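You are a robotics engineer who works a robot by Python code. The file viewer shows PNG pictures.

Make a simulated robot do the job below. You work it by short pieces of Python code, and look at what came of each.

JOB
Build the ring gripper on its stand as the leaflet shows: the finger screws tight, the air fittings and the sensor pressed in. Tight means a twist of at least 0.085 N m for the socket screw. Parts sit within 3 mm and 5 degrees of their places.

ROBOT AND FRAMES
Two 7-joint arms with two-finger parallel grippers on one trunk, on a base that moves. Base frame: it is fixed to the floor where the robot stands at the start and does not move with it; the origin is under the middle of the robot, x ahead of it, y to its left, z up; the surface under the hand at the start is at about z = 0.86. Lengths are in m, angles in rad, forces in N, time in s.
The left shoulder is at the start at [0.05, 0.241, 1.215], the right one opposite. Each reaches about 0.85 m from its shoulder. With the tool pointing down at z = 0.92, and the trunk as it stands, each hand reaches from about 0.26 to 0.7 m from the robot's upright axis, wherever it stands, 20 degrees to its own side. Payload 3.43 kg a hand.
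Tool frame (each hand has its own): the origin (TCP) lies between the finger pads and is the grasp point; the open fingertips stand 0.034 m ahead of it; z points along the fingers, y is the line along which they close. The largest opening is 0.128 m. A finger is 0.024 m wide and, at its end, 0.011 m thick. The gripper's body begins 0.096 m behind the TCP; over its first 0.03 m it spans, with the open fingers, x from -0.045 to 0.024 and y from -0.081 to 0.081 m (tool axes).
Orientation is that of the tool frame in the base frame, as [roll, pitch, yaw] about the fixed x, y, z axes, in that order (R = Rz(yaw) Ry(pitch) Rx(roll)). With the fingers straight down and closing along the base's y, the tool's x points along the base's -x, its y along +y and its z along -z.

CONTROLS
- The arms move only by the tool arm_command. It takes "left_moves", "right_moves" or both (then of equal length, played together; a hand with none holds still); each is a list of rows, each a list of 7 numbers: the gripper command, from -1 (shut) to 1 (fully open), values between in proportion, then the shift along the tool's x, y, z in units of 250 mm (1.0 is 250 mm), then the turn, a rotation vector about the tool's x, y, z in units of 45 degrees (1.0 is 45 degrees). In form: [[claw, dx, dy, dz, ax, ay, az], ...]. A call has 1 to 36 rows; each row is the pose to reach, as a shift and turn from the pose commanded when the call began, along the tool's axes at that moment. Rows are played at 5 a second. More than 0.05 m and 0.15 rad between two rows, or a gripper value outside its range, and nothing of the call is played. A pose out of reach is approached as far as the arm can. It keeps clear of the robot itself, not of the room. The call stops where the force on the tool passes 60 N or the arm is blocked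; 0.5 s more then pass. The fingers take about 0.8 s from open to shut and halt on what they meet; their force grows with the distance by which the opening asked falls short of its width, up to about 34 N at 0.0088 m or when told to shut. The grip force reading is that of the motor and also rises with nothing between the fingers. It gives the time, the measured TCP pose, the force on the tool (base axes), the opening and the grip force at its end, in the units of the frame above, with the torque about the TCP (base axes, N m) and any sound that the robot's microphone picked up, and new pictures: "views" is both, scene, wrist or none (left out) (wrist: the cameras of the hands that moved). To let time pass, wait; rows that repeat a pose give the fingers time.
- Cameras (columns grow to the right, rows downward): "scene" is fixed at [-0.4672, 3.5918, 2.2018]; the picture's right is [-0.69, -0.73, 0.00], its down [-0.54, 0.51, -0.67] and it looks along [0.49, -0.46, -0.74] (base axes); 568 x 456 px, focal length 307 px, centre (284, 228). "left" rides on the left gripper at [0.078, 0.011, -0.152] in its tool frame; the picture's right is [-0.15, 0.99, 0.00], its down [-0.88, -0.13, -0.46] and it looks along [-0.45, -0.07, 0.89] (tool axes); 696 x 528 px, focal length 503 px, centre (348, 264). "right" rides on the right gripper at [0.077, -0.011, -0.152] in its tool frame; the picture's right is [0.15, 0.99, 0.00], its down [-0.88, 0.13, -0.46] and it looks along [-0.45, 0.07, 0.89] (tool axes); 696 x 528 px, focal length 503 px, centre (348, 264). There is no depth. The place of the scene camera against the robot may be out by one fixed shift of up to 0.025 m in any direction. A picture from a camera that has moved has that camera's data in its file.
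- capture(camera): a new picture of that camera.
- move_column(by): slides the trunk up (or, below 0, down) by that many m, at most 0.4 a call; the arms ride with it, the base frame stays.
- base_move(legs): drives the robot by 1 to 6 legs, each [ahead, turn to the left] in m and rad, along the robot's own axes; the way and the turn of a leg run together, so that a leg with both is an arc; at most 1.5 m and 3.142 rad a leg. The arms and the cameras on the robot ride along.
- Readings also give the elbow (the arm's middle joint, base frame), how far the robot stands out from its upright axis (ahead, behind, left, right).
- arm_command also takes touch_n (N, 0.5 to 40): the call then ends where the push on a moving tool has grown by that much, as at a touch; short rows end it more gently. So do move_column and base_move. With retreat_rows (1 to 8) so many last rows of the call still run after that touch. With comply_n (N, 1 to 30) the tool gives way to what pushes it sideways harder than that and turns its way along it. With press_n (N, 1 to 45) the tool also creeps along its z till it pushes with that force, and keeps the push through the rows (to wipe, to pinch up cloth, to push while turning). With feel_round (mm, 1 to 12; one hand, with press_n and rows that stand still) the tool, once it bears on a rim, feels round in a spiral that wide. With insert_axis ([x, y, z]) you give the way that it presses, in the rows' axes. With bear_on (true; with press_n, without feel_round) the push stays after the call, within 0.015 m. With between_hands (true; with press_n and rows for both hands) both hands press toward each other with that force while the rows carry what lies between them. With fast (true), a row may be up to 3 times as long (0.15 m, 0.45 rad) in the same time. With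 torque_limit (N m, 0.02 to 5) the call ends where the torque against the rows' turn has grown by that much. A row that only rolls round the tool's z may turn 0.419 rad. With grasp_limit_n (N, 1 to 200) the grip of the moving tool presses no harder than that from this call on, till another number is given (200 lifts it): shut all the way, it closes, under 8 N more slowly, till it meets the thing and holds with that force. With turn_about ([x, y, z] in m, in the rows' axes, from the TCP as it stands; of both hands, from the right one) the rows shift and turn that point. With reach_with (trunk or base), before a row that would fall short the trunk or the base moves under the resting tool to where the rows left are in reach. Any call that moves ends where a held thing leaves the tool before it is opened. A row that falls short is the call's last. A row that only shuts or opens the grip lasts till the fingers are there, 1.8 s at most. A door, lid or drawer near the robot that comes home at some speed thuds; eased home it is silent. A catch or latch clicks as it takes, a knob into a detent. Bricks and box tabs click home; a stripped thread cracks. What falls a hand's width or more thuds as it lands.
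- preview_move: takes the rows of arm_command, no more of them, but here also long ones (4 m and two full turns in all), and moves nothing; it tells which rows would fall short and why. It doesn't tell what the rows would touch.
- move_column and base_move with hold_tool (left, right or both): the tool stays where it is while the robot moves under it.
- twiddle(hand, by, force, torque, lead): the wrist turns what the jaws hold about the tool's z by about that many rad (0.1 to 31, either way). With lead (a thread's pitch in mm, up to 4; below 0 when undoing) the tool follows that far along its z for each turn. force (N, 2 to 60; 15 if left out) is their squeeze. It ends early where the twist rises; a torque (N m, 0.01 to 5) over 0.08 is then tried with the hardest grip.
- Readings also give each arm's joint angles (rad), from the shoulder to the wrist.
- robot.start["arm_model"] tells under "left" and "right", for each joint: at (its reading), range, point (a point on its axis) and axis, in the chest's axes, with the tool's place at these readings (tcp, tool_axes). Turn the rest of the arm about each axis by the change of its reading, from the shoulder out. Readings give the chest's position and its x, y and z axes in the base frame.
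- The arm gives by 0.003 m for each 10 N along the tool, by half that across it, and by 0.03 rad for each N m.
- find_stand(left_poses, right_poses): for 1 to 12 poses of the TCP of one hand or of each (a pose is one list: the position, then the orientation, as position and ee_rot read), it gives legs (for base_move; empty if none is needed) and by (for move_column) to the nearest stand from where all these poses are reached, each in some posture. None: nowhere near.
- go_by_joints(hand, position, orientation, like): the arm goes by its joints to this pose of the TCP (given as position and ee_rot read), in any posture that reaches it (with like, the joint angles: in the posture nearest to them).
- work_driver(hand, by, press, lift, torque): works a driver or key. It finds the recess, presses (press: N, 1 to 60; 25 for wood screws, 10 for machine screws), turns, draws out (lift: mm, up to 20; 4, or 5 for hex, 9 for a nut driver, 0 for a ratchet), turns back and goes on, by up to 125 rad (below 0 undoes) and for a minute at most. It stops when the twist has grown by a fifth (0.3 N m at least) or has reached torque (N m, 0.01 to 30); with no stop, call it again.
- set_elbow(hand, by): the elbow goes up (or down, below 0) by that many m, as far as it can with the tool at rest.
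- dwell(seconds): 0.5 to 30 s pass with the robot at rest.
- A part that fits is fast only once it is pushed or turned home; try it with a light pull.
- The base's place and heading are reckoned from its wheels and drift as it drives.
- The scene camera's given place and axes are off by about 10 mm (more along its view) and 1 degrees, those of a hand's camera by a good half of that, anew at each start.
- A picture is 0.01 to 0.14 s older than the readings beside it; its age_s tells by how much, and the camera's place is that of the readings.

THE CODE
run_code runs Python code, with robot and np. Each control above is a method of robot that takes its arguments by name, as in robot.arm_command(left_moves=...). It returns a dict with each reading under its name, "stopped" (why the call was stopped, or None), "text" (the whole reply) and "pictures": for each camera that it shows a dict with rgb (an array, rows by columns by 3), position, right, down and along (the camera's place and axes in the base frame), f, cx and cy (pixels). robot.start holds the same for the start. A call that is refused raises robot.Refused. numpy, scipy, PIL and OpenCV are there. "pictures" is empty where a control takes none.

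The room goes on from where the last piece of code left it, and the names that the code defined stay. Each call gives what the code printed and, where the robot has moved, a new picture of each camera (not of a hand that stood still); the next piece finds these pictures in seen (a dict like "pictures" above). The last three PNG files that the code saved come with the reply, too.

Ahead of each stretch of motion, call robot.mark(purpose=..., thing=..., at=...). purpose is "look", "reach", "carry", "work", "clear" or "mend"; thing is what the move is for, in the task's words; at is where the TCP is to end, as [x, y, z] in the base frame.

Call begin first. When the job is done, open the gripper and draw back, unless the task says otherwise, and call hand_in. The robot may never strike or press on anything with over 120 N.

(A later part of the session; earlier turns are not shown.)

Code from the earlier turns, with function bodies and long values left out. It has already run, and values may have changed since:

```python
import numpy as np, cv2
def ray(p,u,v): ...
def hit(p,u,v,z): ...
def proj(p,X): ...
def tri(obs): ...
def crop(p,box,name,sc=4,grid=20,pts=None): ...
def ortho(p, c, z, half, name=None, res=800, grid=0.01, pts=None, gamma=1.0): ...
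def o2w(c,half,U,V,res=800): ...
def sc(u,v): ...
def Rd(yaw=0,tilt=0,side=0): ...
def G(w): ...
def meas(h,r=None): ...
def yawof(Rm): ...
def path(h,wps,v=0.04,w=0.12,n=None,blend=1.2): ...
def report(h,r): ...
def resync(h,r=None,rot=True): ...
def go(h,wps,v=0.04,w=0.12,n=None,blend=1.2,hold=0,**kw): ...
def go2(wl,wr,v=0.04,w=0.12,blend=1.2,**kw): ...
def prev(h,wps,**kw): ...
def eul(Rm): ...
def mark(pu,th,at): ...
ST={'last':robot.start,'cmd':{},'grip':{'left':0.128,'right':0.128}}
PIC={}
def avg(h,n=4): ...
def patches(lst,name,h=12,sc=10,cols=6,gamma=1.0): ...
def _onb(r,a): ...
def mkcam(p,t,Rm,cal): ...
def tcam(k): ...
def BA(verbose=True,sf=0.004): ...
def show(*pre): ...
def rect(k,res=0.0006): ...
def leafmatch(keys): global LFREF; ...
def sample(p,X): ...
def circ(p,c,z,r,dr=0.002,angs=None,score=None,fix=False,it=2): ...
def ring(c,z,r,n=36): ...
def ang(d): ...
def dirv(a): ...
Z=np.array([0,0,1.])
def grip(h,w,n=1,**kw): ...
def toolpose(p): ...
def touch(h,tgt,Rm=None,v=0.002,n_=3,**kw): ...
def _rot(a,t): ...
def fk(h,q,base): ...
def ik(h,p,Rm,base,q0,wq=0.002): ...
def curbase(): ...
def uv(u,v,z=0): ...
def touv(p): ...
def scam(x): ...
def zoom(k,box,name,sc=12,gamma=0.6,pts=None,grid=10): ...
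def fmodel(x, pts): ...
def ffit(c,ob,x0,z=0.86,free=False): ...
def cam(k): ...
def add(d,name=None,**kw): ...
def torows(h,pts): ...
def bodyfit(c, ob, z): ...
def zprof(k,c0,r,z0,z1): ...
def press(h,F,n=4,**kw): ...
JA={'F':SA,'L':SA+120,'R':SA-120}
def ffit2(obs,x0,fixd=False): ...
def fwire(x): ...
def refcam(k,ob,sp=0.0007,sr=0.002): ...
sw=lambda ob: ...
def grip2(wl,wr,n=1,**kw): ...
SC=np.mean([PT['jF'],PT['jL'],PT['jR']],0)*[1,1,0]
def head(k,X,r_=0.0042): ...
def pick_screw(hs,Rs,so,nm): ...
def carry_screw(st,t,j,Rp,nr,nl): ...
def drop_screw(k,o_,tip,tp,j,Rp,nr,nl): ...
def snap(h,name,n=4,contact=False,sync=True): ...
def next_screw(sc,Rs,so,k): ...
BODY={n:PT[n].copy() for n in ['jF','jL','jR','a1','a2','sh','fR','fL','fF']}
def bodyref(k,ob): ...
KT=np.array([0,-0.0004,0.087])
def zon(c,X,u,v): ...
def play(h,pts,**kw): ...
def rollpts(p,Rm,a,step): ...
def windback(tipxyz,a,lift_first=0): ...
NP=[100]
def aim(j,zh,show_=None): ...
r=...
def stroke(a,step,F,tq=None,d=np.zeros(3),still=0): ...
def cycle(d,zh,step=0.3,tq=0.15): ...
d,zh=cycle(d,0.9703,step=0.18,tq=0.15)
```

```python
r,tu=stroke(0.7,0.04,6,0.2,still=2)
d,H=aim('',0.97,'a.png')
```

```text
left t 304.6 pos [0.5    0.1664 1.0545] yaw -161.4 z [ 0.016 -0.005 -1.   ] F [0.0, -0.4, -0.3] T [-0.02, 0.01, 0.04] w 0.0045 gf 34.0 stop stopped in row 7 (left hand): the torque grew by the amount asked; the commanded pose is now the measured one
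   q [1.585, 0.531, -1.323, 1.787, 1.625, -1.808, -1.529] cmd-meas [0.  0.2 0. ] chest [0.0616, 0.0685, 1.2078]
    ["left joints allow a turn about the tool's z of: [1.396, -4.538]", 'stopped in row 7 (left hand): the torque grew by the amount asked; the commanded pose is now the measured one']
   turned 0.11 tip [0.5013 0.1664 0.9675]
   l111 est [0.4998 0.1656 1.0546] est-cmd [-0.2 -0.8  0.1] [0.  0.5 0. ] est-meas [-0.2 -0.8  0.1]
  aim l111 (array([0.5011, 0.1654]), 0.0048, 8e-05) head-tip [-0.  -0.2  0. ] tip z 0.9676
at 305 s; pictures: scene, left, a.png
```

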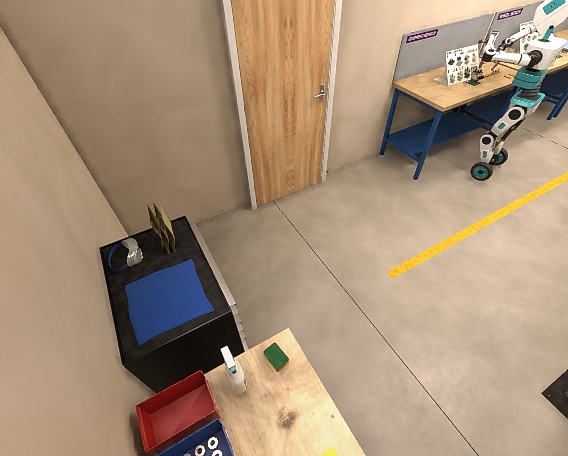

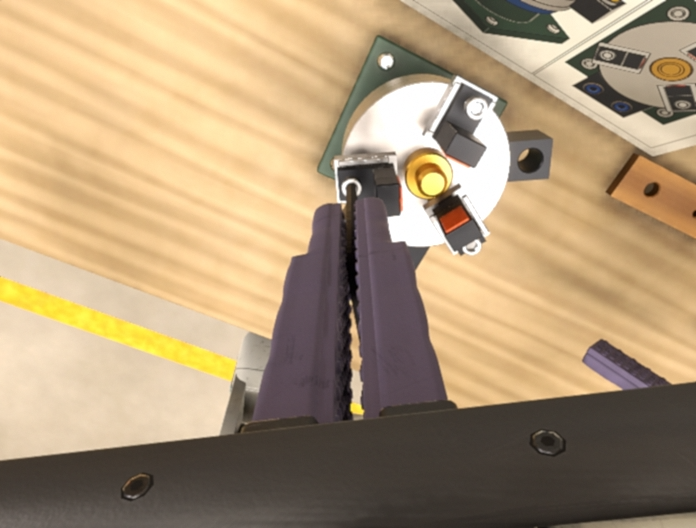

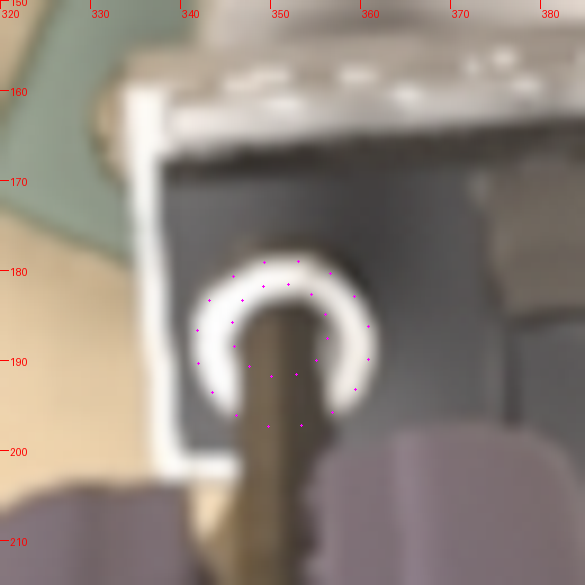

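```python
def to_screw(j0,j1,off=np.zeros(3)):
    p0,Rc=ST['cmd']['left']; y0=yawof(Rc); q7=ST['last']['left_joint angles'][6]; dy=np.degrees(2.62-q7)
    a0=JA[j0]; da=(JA[j1]-a0+180)%360-180; tip0=p0+Rc@KT
    wps=[(p0+Z*0.007,None,None,0.004)]
    for s,rr,z in [(0.25,0.048,0.984),(0.5,0.05,0.986),(0.75,0.048,0.984)]:
        wps.append((SC+dirv(a0+da*s)*rr+Z*(z+KT[2]),Rd(y0+dy*s)))
    R1=Rd(y0+dy); p1=BODY['h'+j1]+off+Z*0.004-R1@KT; wps.append((p1,R1))
    mark('work',{'F':'far','R':'near right'}[j1]+' finger screw',p1-Z*0.01)
    return go('left',wps,v=0.012,w=0.27,fast=True,hold=1)
r=to_screw('L','F',np.array([-0.001,0.001,0]))
d,H=aim('F',0.9732,'a.png'); snap('right','r47'); zoom('r47',(240,220,440,400),'b.png',sc=5,gamma=0.7)
```

```text
left t 308.9 pos [0.551  0.1174 1.0637] yaw 76.6 z [-0.002 -0.003 -1.   ] F [0.2, -0.4, -0.4] T [0.01, 0.0, 0.01] w 0.0045 gf 34.2 stop None
   q [1.766, 0.333, -1.552, 1.45, 1.749, -1.674, 2.491] cmd-meas [-1.2 -0.3  0.5] chest [0.0602, 0.0677, 1.2071]
    ["left joints allow a turn about the tool's z of: [5.411, -0.524]"]
   l112 est [0.5503 0.1177 1.0639] est-cmd [ 0.5  0.6 -0.3] [-1.2  1.4  3.4] est-meas [-0.7  0.3  0.2]
  aim l112 (array([0.5496, 0.1166]), 0.0048, 5e-05) head-tip [-0.9 -0.8  0. ] tip z 0.9769
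   r47 est [ 0.4869 -0.0221  0.9966] est-cmd [-0.  -0.   0.1] [-1.2  0.7  2. ] est-meas [ 0.3 -0.4 -0.4]
at 309 s; pictures: scene, left, a.png, b.png
```

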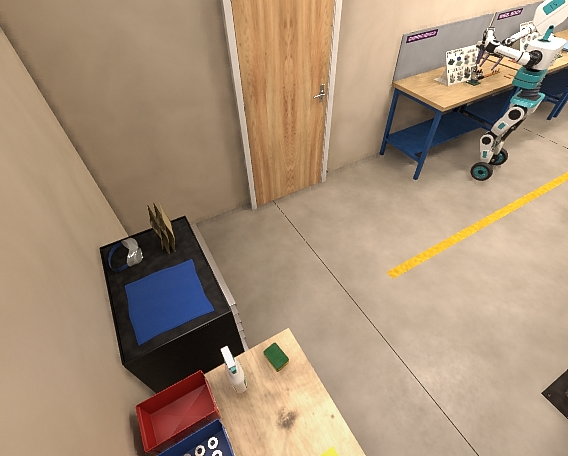

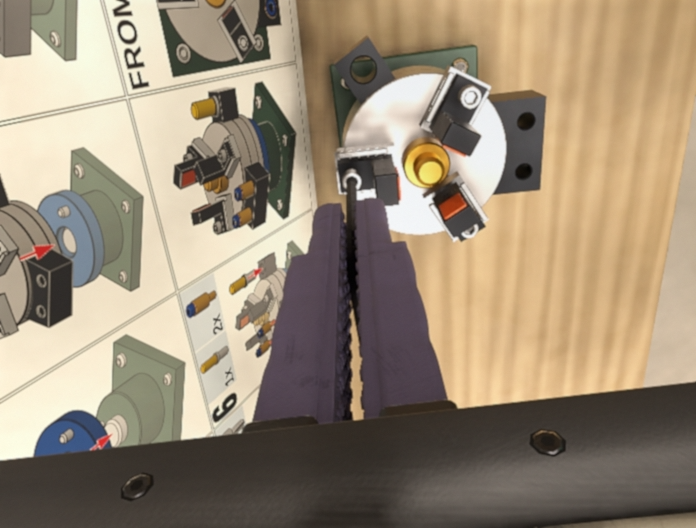

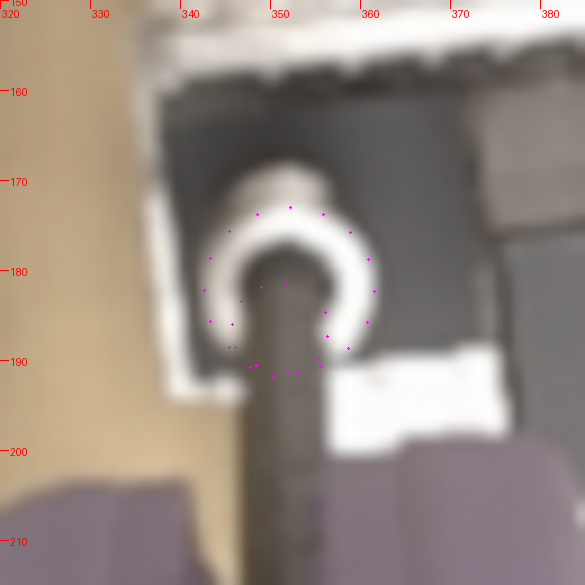

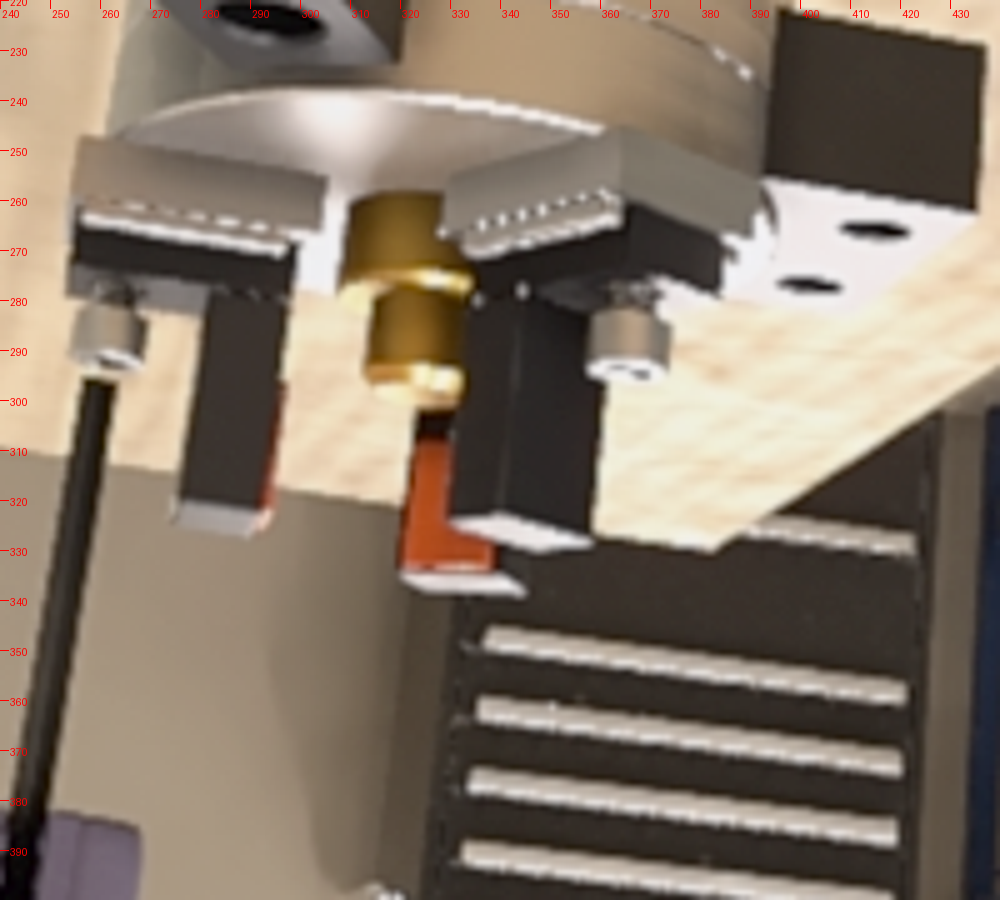

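```python
def first_stroke(d):
    p0=ST['cmd']['left'][0]
    go('left',[(p0+d*0.85-Z*0.002,None)],v=0.002,blend=0.3)
    d,H=aim('',0.9732)
    r,tu=stroke(1.05,0.15,6,0.15,d*0.7 if np.linalg.norm(d)>0.0003 else d*0,still=2)
    d,H=aim('',0.973,'a.png'); zt=(toolpose(PIC['l%d'%NP[0]])[0][2]-KT[2])
    if r['stopped'] or zt>0.9718 or np.linalg.norm(d)>0.001: print('HALT'); return None
    r,tu=stroke(4.19,0.3,6,0.15)
    d,H=aim('',0.9724,'a.png'); zt=(toolpose(PIC['l%d'%NP[0]])[0][2]-KT[2])
    if r['stopped']: return None
    p0,Rc=ST['cmd']['left']
    r=windback(np.r_[(p0+Rc@_rot(Z,-5.236)@KT)[:2],zt+0.0058],5.236,lift_first=1)
    d,H=aim('',0.9724,'b.png'); return d
d=first_stroke(d); snap('right','r48'); zoom('r48',(235,240,315,330),'c.png',sc=9,gamma=0.7)
```

```text
left t 309.6 pos [0.5502 0.1158 1.0623] yaw 76.4 z [-0.003 -0.002 -1.   ] F [0.0, 0.6, -1.4] T [-0.02, 0.02, 0.03] w 0.0045 gf 34.1 stop None
   q [1.763, 0.332, -1.552, 1.454, 1.747, -1.67, 2.491] cmd-meas [-1.2  0.6 -0.1] chest [0.0602, 0.0676, 1.2071]
    ["left joints allow a turn about the tool's z of: [5.411, -0.524]"]
   l113 est [0.5499 0.1159 1.0624] est-cmd [ 0.9 -0.4  0.2] [-1.7  1.5  1.7] est-meas [-0.3  0.1  0.1]
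  aim l113 (array([0.5501, 0.116 ]), 0.0048, 9e-05) head-tip [-0.1  0.3  0. ] tip z 0.9754
left t 312.2 pos [0.5495 0.1157 1.0593] yaw 16.6 z [-0.     0.002 -1.   ] F [-1.2, 0.0, 5.3] T [0.0, 0.01, 0.02] w 0.0045 gf 33.9 stop None
   q [1.71, 0.325, -1.482, 1.454, 1.686, -1.719, 1.457] cmd-meas [-0.5  0.9  2.9] chest [0.0598, 0.0678, 1.2071]
    ["left joints allow a turn about the tool's z of: [4.363, -1.571]"]
   turned 1.04 tip [0.5496 0.1154 0.9723]
   l114 est [0.5497 0.1156 1.06  ] est-cmd [ 0.7 -1.   4.1] [ 1.4 -1.3  8.4] est-meas [ 0.2 -0.1  0.7]
  aim l114 (array([0.5497, 0.1155]), 0.0048, 0.00015) head-tip [-0.2  0.2  0. ] tip z 0.973
HALT
   r48 est [ 0.4867 -0.0221  0.9967] est-cmd [-0.2 -0.   0.1] [-1.4 -0.   0.7] est-meas [ 0.4 -0.4 -0.4]
at 312 s; pictures: scene, left, a.png, c.png
```

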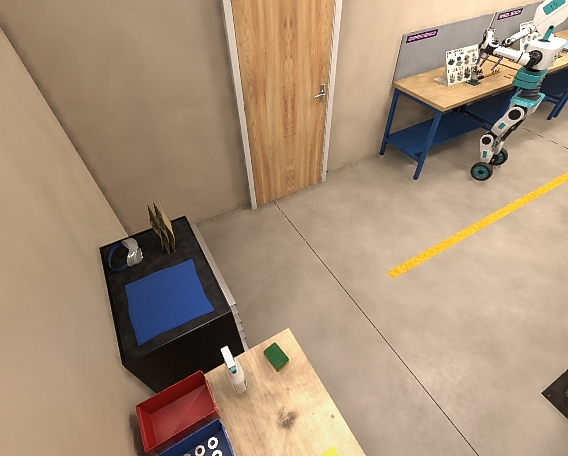

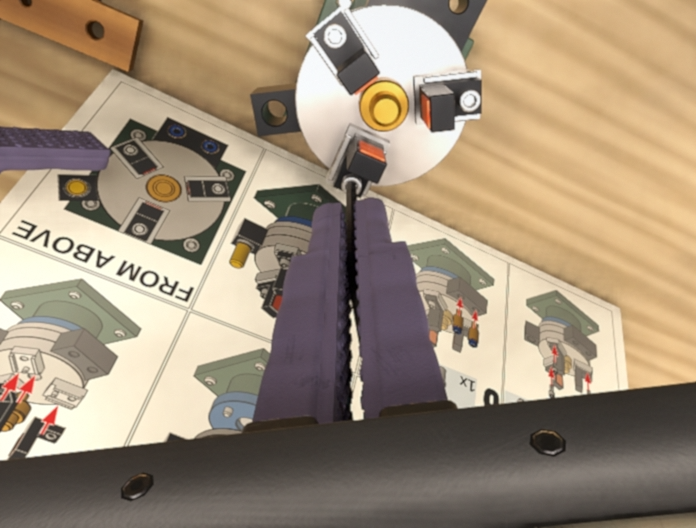

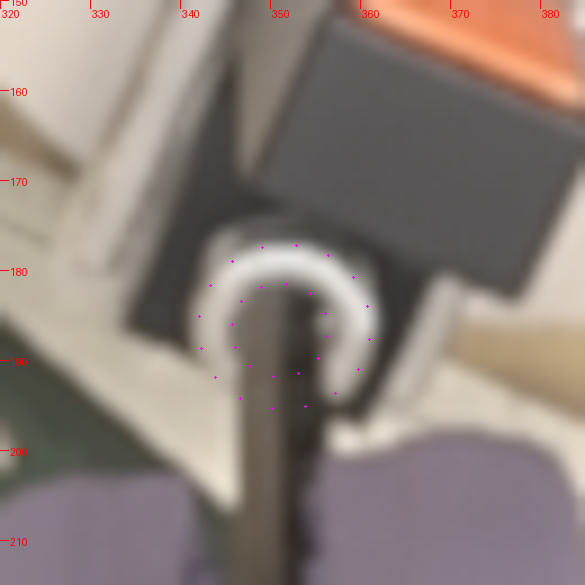

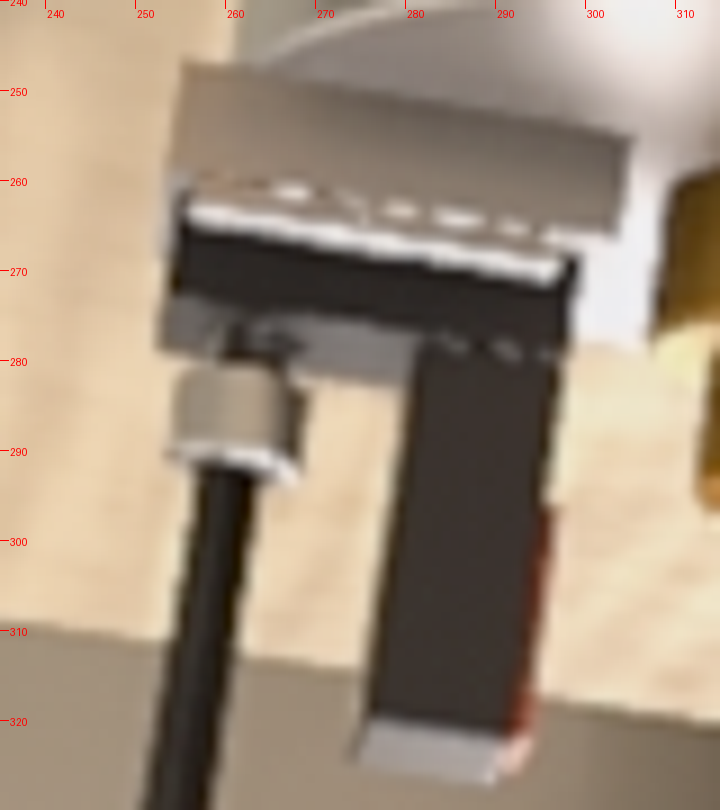

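```python
r,tu=stroke(2.09,0.2,6,0.15,np.array([-0.0003,0.0003,0]),still=1)
d,H=aim('',0.9728,'a.png'); snap('right','r49'); zoom('r49',(235,240,315,330),'c.png',sc=9,gamma=0.7)
```

```text
left t 315.3 pos [0.5501 0.1171 1.0607] yaw -103.3 z [-0.001 -0.006 -1.   ] F [0.1, -1.9, 5.5] T [-0.09, -0.02, -0.02] w 0.0045 gf 34.2 stop None
   q [1.634, 0.323, -1.374, 1.454, 1.613, -1.789, -0.634] cmd-meas [-1.4 -0.2 -4.8] chest [0.0599, 0.0675, 1.2071]
    ["left joints allow a turn about the tool's z of: [2.269, -3.665]"]
   turned 2.09 tip [0.5496 0.1167 0.9737]
   l115 est [0.55   0.1165 1.0599] est-cmd [ 1.3 -0.4  2.6] [-7.7  2.7  5.6] est-meas [-0.1 -0.6 -0.8]
  aim l115 (array([0.5495, 0.1157]), 0.0048, 9e-05) head-tip [ 0.1 -0.2  0. ] tip z 0.9729
   r49 est [ 0.4867 -0.0223  0.9967] est-cmd [ 0.  -0.1  0. ] [-1.   0.   0.5] est-meas [ 0.3 -0.4 -0.4]
at 315 s; pictures: scene, left, a.png, c.png
```

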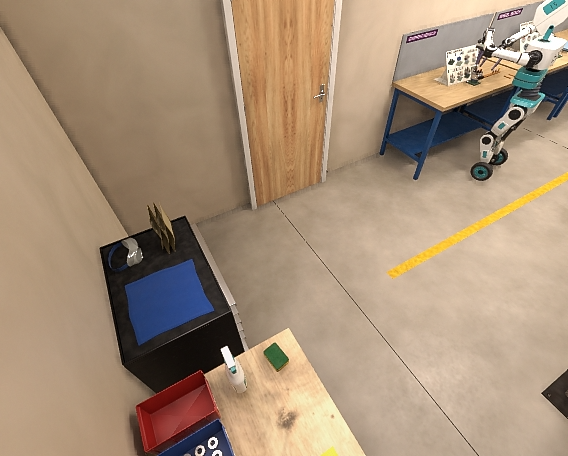

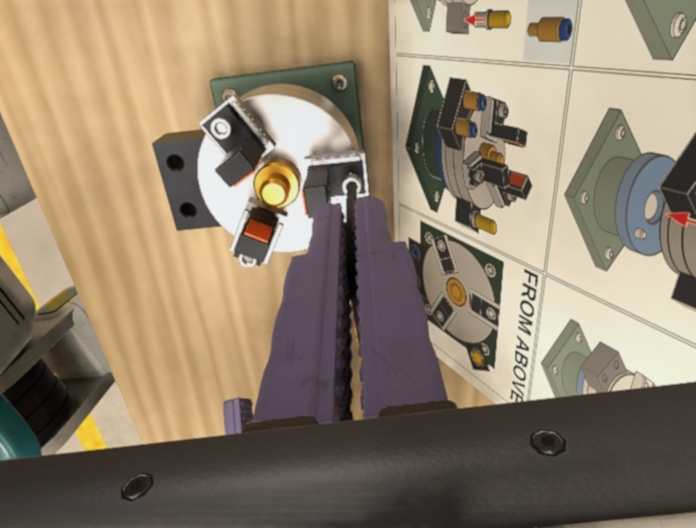

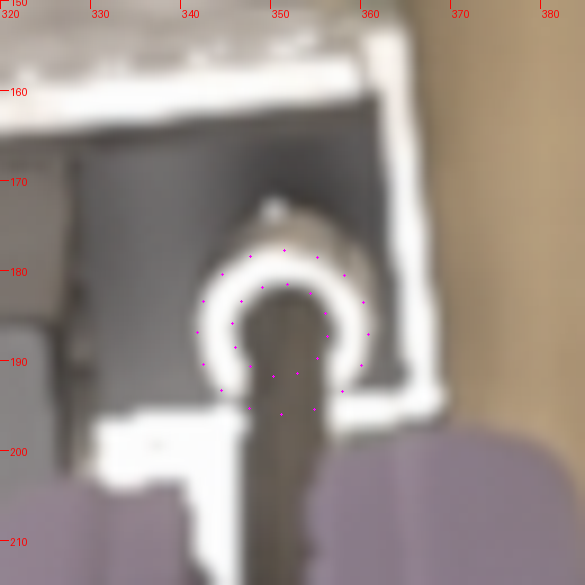

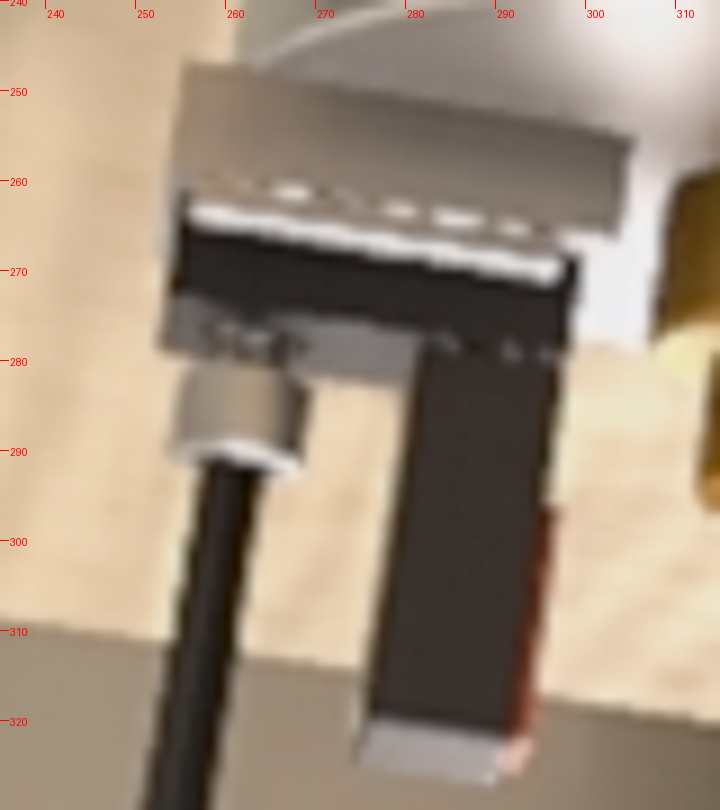

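```python
r,tu=stroke(2.05,0.25,6,0.15,np.array([0,-0.0003,0]),still=1)
d,H=aim('',0.9725,'a.png'); snap('right','r50'); zoom('r50',(235,240,315,330),'c.png',sc=9,gamma=0.7)
def headrow(k,u0,u1,v0,v1):
    g=PIC[k]['rgb'][v0:v1,u0:u1].astype(float).mean((1,2)); print(k,g.round().astype(int))
for k in ['r47','r48','r49','r50']: headrow(k,258,264,274,296)
```

```text
left t 317.9 pos [0.5484 0.1159 1.0592] yaw 139.3 z [ 0.004 -0.001 -1.   ] F [0.6, -1.3, 7.8] T [-0.07, -0.1, 0.02] w 0.0045 gf 33.8 stop None
   q [1.592, 0.311, -1.316, 1.463, 1.559, -1.829, -2.674] cmd-meas [ 0.3  0.7 -1.9] chest [0.0597, 0.0675, 1.2071]
    ["left joints allow a turn about the tool's z of: [0.175, -5.585]"]
   turned 2.05 tip [0.549  0.1161 0.9722]
   l116 est [0.5483 0.1152 1.0593] est-cmd [-0.4 -1.4  3.5] [-0.7 -4.6  6.8] est-meas [-0.1 -0.7  0.1]
  aim l116 (array([0.5486, 0.1153]), 0.0048, 0.0001) head-tip [-0.3 -0.2  0. ] tip z 0.9723
   r50 est [ 0.4866 -0.0223  0.9967] est-cmd [-0.1  0.   0. ] [-0.8 -0.1  0.4] est-meas [ 0.4 -0.5 -0.5]
r47 [ 42  46  56  66  64  58  68 102 117 117 116 117 118 119 117 132 171 147
  99 123 175 127]
r48 [ 36  42  43  43  44  35  74 121 123 121 121 122 123 123 125 151 168  98
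  26  16  22  25]
r49 [ 32  40  59  66  57  61  90 115 117 116 116 117 118 116 133 180 147  64
  14  15  17  22]
r50 [ 33  45  60  57  51  72 105 108 108 109 111 113 112 125 165 154  78  18
  14  18  20  23]
at 318 s; pictures: scene, left, a.png, c.png
```

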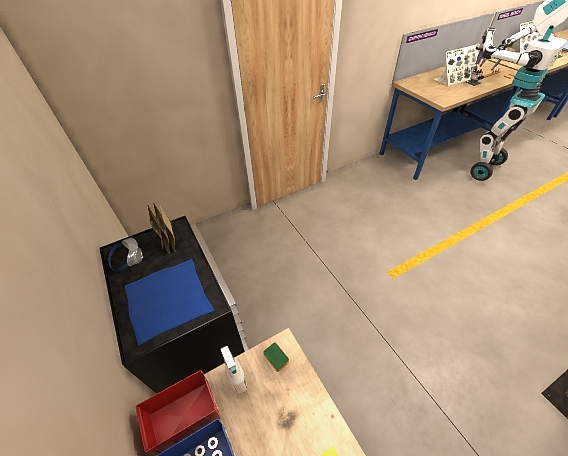

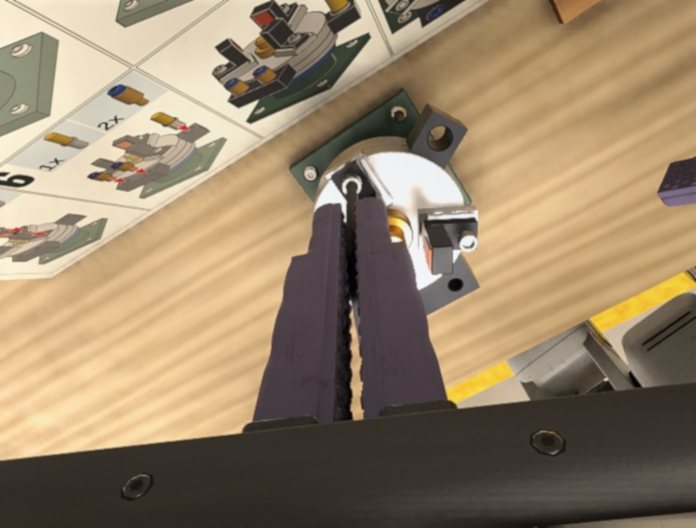

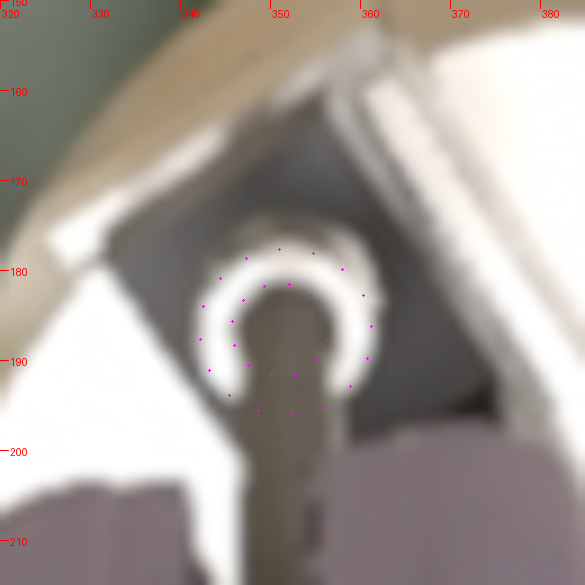

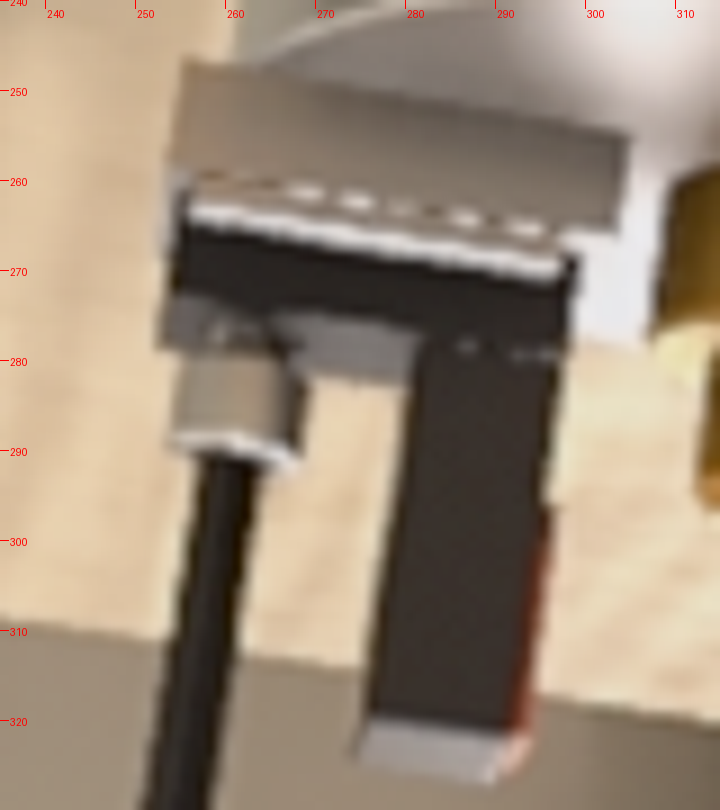

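```python
p0,Rc=ST['cmd']['left']
r=windback(np.r_[(p0+Rc@_rot(Z,-4.8)@KT)[:2],0.9755],4.8,lift_first=1)
d,H=aim('',0.9724,'b.png')
r,tu=stroke(4.8,0.28,6,0.15,d*0.7 if np.linalg.norm(d)>0.0003 else d*0,still=3)
d,H=aim('',0.9716,'a.png'); snap('right','r51'); zoom('r51',(235,240,315,330),'c.png',sc=9,gamma=0.7); headrow('r51',258,264,274,296)
```

```text
left t 321.4 pos [0.5488 0.1174 1.0632] yaw 54.2 z [-0.004  0.002 -1.   ] F [-0.8, 0.0, -0.7] T [-0.02, -0.05, -0.01] w 0.0045 gf 33.3 stop None
   q [1.717, 0.326, -1.484, 1.45, 1.698, -1.723, 2.11] cmd-meas [-0.1 -0.8 -0.7] chest [0.0602, 0.0677, 1.2073]
    ["left joints allow a turn about the tool's z of: [5.061, -0.873]"]
   l117 est [0.5488 0.1167 1.0627] est-cmd [0.1 0.1 0.2] [1.4 2.8 3.6] est-meas [-0.  -0.7 -0.5]
  aim l117 (array([0.5492, 0.116 ]), 0.0048, 7e-05) head-tip [ 0.4 -0.6  0. ] tip z 0.9757
left t 326.5 pos [0.5505 0.1166 1.0557] yaw 139.3 z [ 0.003 -0.002 -1.   ] F [0.6, -0.5, 6.5] T [-0.1, -0.06, 0.04] w 0.0045 gf 34.2 stop None
   q [1.581, 0.312, -1.311, 1.466, 1.55, -1.829, -2.677] cmd-meas [-1.6 -0.4  6.8] chest [0.0598, 0.0676, 1.2074]
    ["left joints allow a turn about the tool's z of: [0.175, -5.585]"]
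   turned 4.80 tip [0.551  0.1168 0.9687]
   l118 est [0.5495 0.1154 1.0554] est-cmd [ 0.6 -0.7  3.1] [-1.2 -3.2  4.8] est-meas [-1.  -1.2 -0.3]
  aim l118 (array([0.5499, 0.1155]), 0.0048, 7e-05) head-tip [-0.1 -0.1  0. ] tip z 0.9684
   r51 est [ 0.4867 -0.0223  0.9967] est-cmd [ 0.   0.  -0.1] [-0.6  0.   0.4] est-meas [ 0.4 -0.5 -0.4]
r51 [ 35  38  32  34  71 112 114 114 116 118 121 123 130 159 155  82  23  15
  16  17  21  23]
at 326 s; pictures: scene, left, b.png, a.png, c.png
```

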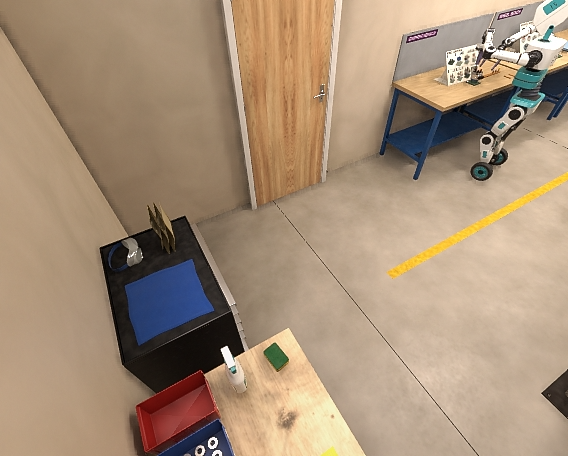

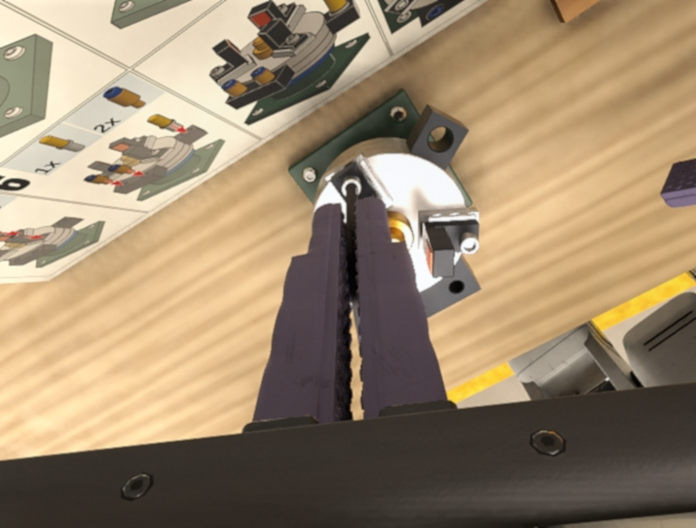

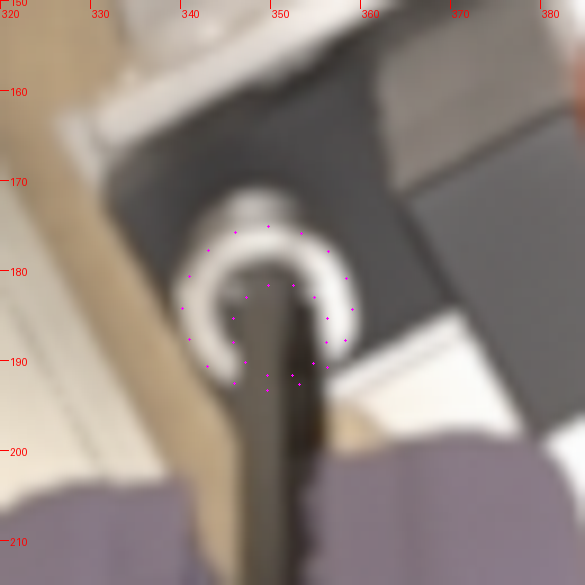

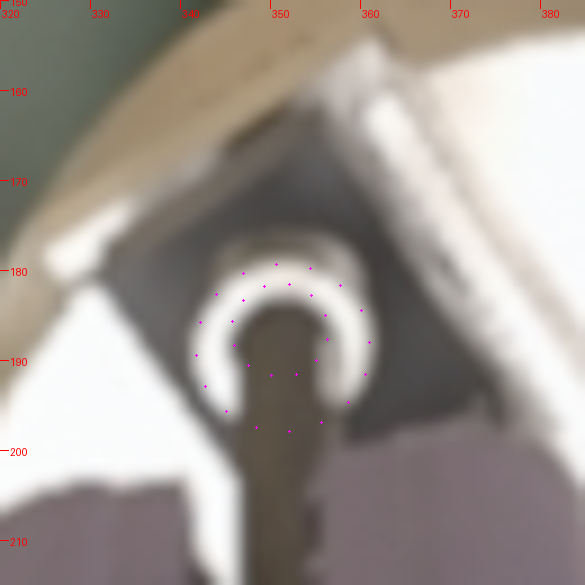

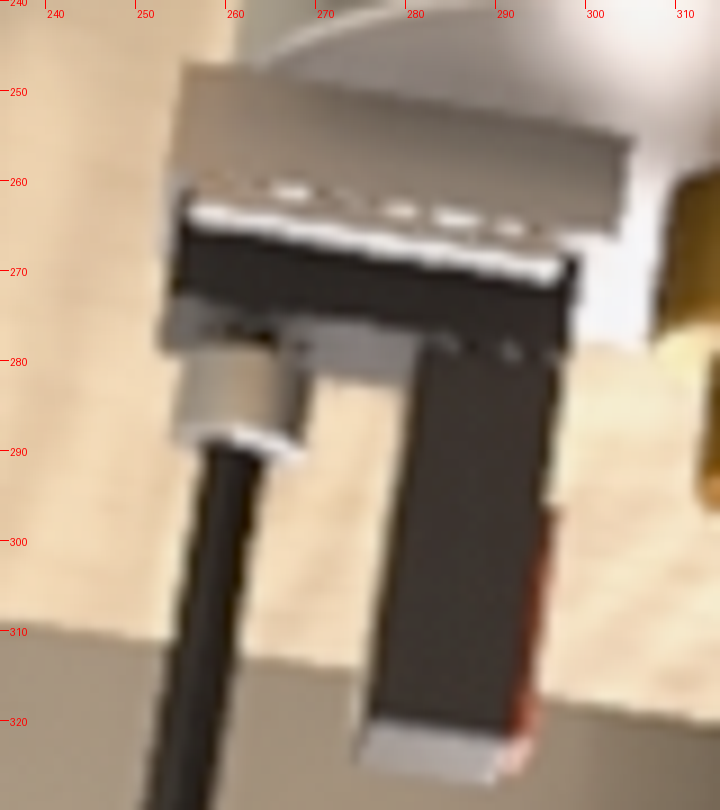

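```python
def finish(zh,nfast):
    zt=(toolpose(PIC['l%d'%NP[0]])[0][2]-KT[2]); p0,Rc=ST['cmd']['left']
    r=windback(np.r_[(p0+Rc@_rot(Z,-5.236)@KT)[:2],zt+0.0058],5.236,lift_first=1)
    d,H=aim('',zh,'b.png')
    for i in range(nfast+2):
        d,zh=cycle(d,zh,step=0.3 if i<nfast else 0.18)
        if d is None: break
    return zh
zh=finish(0.9715,1)
snap('right','r52'); zoom('r52',(235,240,315,330),'c.png',sc=9,gamma=0.7); headrow('r52',258,264,270,296)
```

```text
left t 330.4 pos [0.5487 0.1166 1.062 ] yaw 79.3 z [-0.     0.001 -1.   ] F [-0.1, 0.3, -1.2] T [-0.02, 0.01, 0.06] w 0.0045 gf 33.7 stop None
   q [1.705, 0.328, -1.473, 1.457, 1.684, -1.726, 2.552] cmd-meas [ 0.2 -0.4 -0.8] chest [0.0606, 0.068, 1.2077]
    ["left joints allow a turn about the tool's z of: [5.411, -0.349]"]
   l119 est [0.5486 0.1163 1.062 ] est-cmd [-0.3  0.2  0.7] [ 0.9 -0.1  3.9] est-meas [-0.1 -0.3 -0. ]
  aim l119 (array([0.5493, 0.1164]), 0.0048, 7e-05) head-tip [0.3 0.  0. ] tip z 0.975
left t 335.2 pos [0.5491 0.1168 1.0551] yaw 139.2 z [ 0.006 -0.001 -1.   ] F [0.3, -0.1, 5.9] T [-0.03, 0.02, 0.0] w 0.0045 gf 34.5 stop None
   q [1.573, 0.311, -1.306, 1.47, 1.539, -1.833, -2.674] cmd-meas [-0.2 -0.6  6.1] chest [0.0602, 0.0679, 1.2077]
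    ["left joints allow a turn about the tool's z of: [0.175, -5.585]"]
   turned 5.24 tip [0.5499 0.1171 0.9681]
   l120 est [0.5494 0.1161 1.0551] est-cmd [ 0.5 -0.1  3.4] [ 0.7 -5.6  5.2] est-meas [ 0.3 -0.7 -0. ]
  aim l120 (array([0.5499, 0.1164]), 0.0048, 7e-05) head-tip [-0.3 -0.1  0. ] tip z 0.9681
left t 339.2 pos [0.5507 0.1164 1.0628] yaw 79.3 z [-0.004 -0.    -1.   ] F [0.4, -0.4, -0.2] T [-0.04, 0.02, 0.03] w 0.0045 gf 34.2 stop None
   q [1.698, 0.325, -1.459, 1.45, 1.677, -1.738, 2.548] cmd-meas [-1.8 -0.2 -1.9] chest [0.0606, 0.0671, 1.2057]
    ["left joints allow a turn about the tool's z of: [5.411, -0.349]"]
   l121 est [0.5501 0.1161 1.0617] est-cmd [ 1.2 -0.1  0.8] [0.1 2.4 3.8] est-meas [-0.6 -0.3 -1.1]
  aim l121 (array([0.5501, 0.1158]), 0.0048, 5e-05) head-tip [-0.2 -0.2  0. ] tip z 0.9747
left t 346.4 pos [0.5495 0.1159 1.0539] yaw 139.3 z [ 0.002  0.001 -1.   ] F [-0.4, -0.6, 5.1] T [0.0, 0.06, 0.05] w 0.0045 gf 34.3 stop None
   q [1.571, 0.307, -1.304, 1.461, 1.541, -1.836, -2.679] cmd-meas [-0.6  0.3  7. ] chest [0.0602, 0.0668, 1.2057]
    ["left joints allow a turn about the tool's z of: [0.175, -5.585]"]
   turned 5.24 tip [0.5499 0.1163 0.9669]
   l122 est [0.5493 0.116  1.0539] est-cmd [ 0.3 -0.2  3.4] [ 0.3 -1.5  6.3] est-meas [-0.2  0.1 -0. ]
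  aim l122 (array([0.5495, 0.1162]), 0.0048, 6e-05) head-tip [-0.2 -0.1  0. ] tip z 0.9669
left t 350.3 pos [0.5494 0.1167 1.0604] yaw 79.2 z [ 0.002 -0.004 -1.   ] F [0.1, -0.7, -0.1] T [0.03, -0.02, -0.01] w 0.0045 gf 33.6 stop None
   q [1.676, 0.33, -1.431, 1.464, 1.651, -1.747, 2.557] cmd-meas [-0.5 -0.5 -0.7] chest [0.0607, 0.0671, 1.2059]
    ["left joints allow a turn about the tool's z of: [5.411, -0.349]"]
   l123 est [0.549  0.117  1.0605] est-cmd [0.1 0.8 0.8] [-2.9 -1.4  3.5] est-meas [-0.4  0.3  0.1]
  aim l123 (array([0.5493, 0.1169]), 0.0048, 7e-05) head-tip [-0.2  0.2  0. ] tip z 0.9735
left t 357.6 pos [0.551  0.1151 1.0552] yaw 148.1 z [-0.    -0.001 -1.   ] F [-0.4, -0.6, -0.6] T [0.01, -0.06, 0.02] w 0.0045 gf 34.5 stop stopped in row 34 (left hand): the torque grew by the amount asked; the commanded pose is now the measured one
   q [1.566, 0.305, -1.295, 1.461, 1.536, -1.841, -2.525] cmd-meas [-2.1  1.1  4.5] chest [0.0606, 0.0671, 1.2058]
    ["left joints allow a turn about the tool's z of: [0.349, -5.411]", 'stopped in row 34 (left hand): the torque grew by the amount asked; the commanded pose is now the measured one']
   turned 5.08 tip [0.5512 0.1154 0.9682]
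   l124 est [0.5503 0.1146 1.0547] est-cmd [-0.7 -0.5 -0.5] [ 0.3  0.3 -0.8] est-meas [-0.7 -0.5 -0.5]
  aim l124 (array([0.5499, 0.115 ]), 0.0048, 7e-05) head-tip [-0.6  0.   0. ] tip z 0.9677
HALT 0.9690247357867295 0.9677416002597459
   r52 est [ 0.4868 -0.0222  0.9966] est-cmd [ 0.1  0.1 -0. ] [0.2 0.6 0.1] est-meas [ 0.3 -0.5 -0.4]
r52 [ 18  18  17  22  43  65  80  83  86  90  94  98  99 119 154 104  37  14
  14  15  16  16  16  17  17  19]
at 358 s; pictures: scene, left, b.png, a.png, c.png
```

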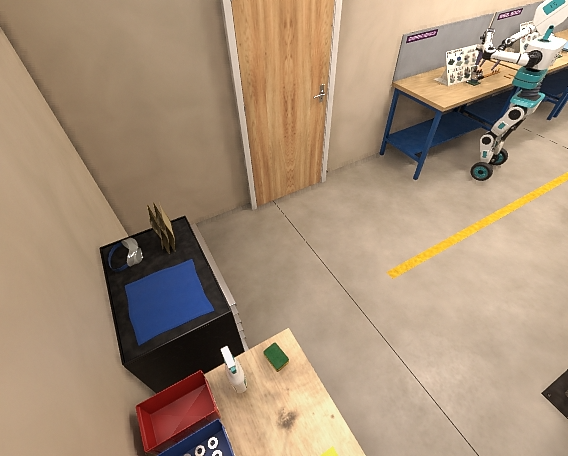

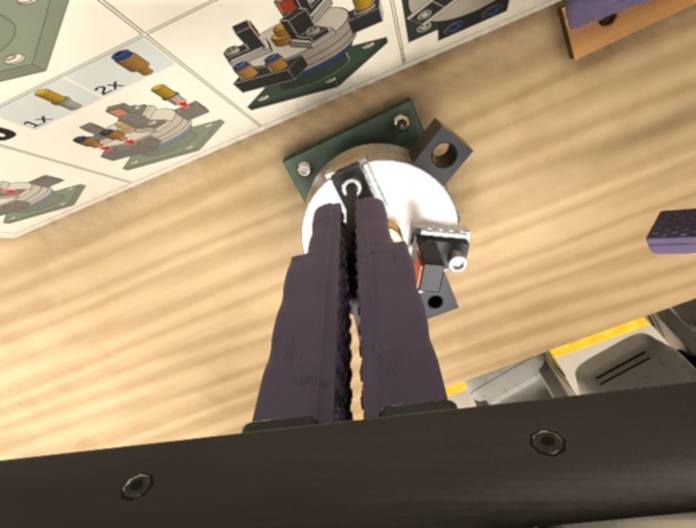

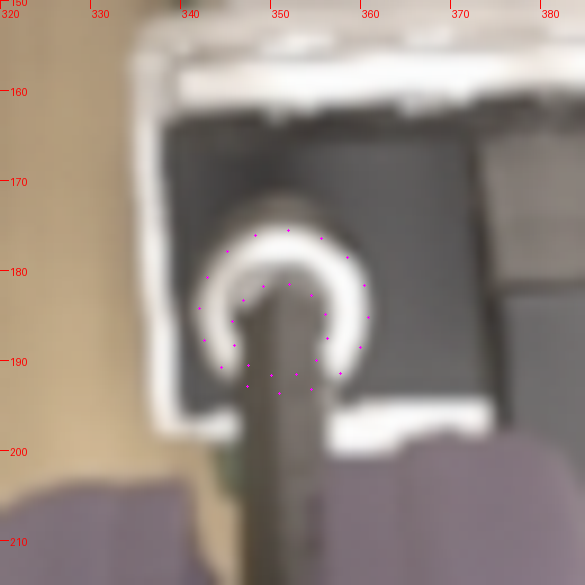

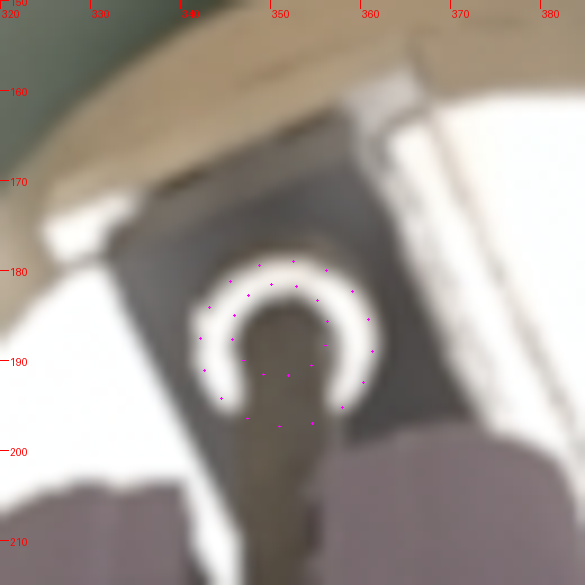

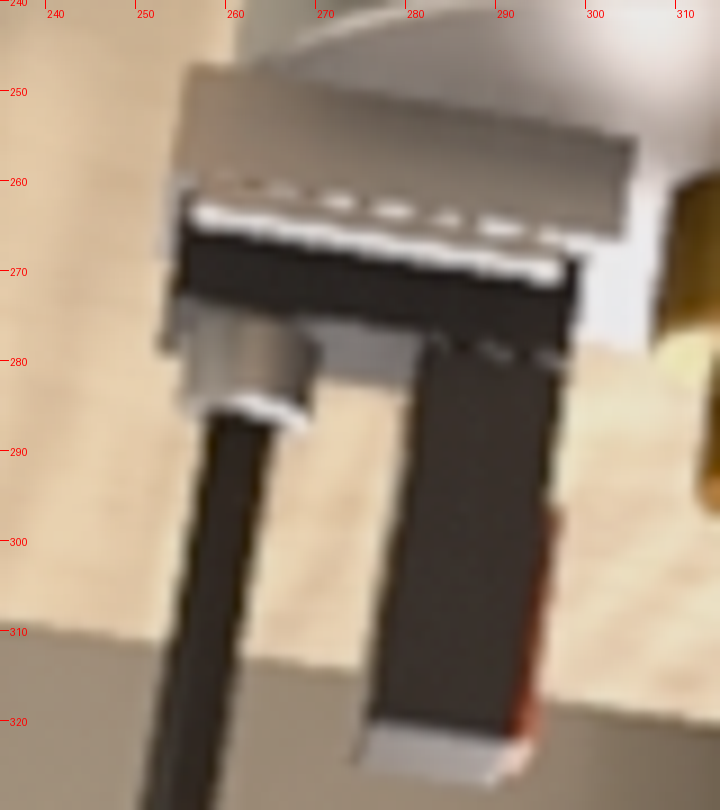

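```python
r,tu=stroke(0.33,0.04,6,0.2,still=2)
if r['stopped'] and 'torque' in r['stopped']:
    r=to_screw('F','R',np.array([-0.0015,0.001,0]))
    d,H=aim('R',0.9732,'a.png'); snap('right','r53'); zoom('r53',(240,220,440,400),'b.png',sc=5,gamma=0.7)
```

```text
left t 359.6 pos [0.5509 0.1151 1.0552] yaw 141.0 z [ 0.001 -0.005 -1.   ] F [0.2, 0.5, -1.2] T [-0.01, -0.05, 0.06] w 0.0045 gf 33.3 stop stopped in row 7 (left hand): the torque grew by the amount asked; the commanded pose is now the measured one
   q [1.562, 0.309, -1.292, 1.466, 1.532, -1.84, -2.644] cmd-meas [0.1 0.  0. ] chest [0.0607, 0.0671, 1.2058]
    ["left joints allow a turn about the tool's z of: [0.349, -5.585]", 'stopped in row 7 (left hand): the torque grew by the amount asked; the commanded pose is now the measured one']
   turned 0.12 tip [0.5513 0.115  0.9682]
left t 364.8 pos [0.4813 0.0999 1.0626] yaw 82.9 z [ 0.    -0.004 -1.   ] F [-0.1, -0.6, -0.2] T [0.0, -0.01, -0.01] w 0.0045 gf 34.5 stop None
   q [1.854, 0.36, -1.614, 1.712, 1.841, -1.587, 2.82] cmd-meas [ 1.3 -1.1  1.6] chest [0.0624, 0.0677, 1.2059]
    ["left joints allow a turn about the tool's z of: [5.76, -0.175]"]
   l125 est [0.4815 0.0991 1.0629] est-cmd [-1.1  0.3 -1.3] [-2.1 -0.4  3.7] est-meas [ 0.2 -0.8  0.3]
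  aim l125 (array([0.4824, 0.0994]), 0.0048, 5e-05) head-tip [0.4 0.6 0. ] tip z 0.9759
   r53 est [ 0.4869 -0.0223  0.9966] est-cmd [ 0.1 -0.1 -0. ] [0.2 0.4 0.1] est-meas [ 0.3 -0.5 -0.4]
at 365 s; pictures: scene, left, a.png, b.png
```

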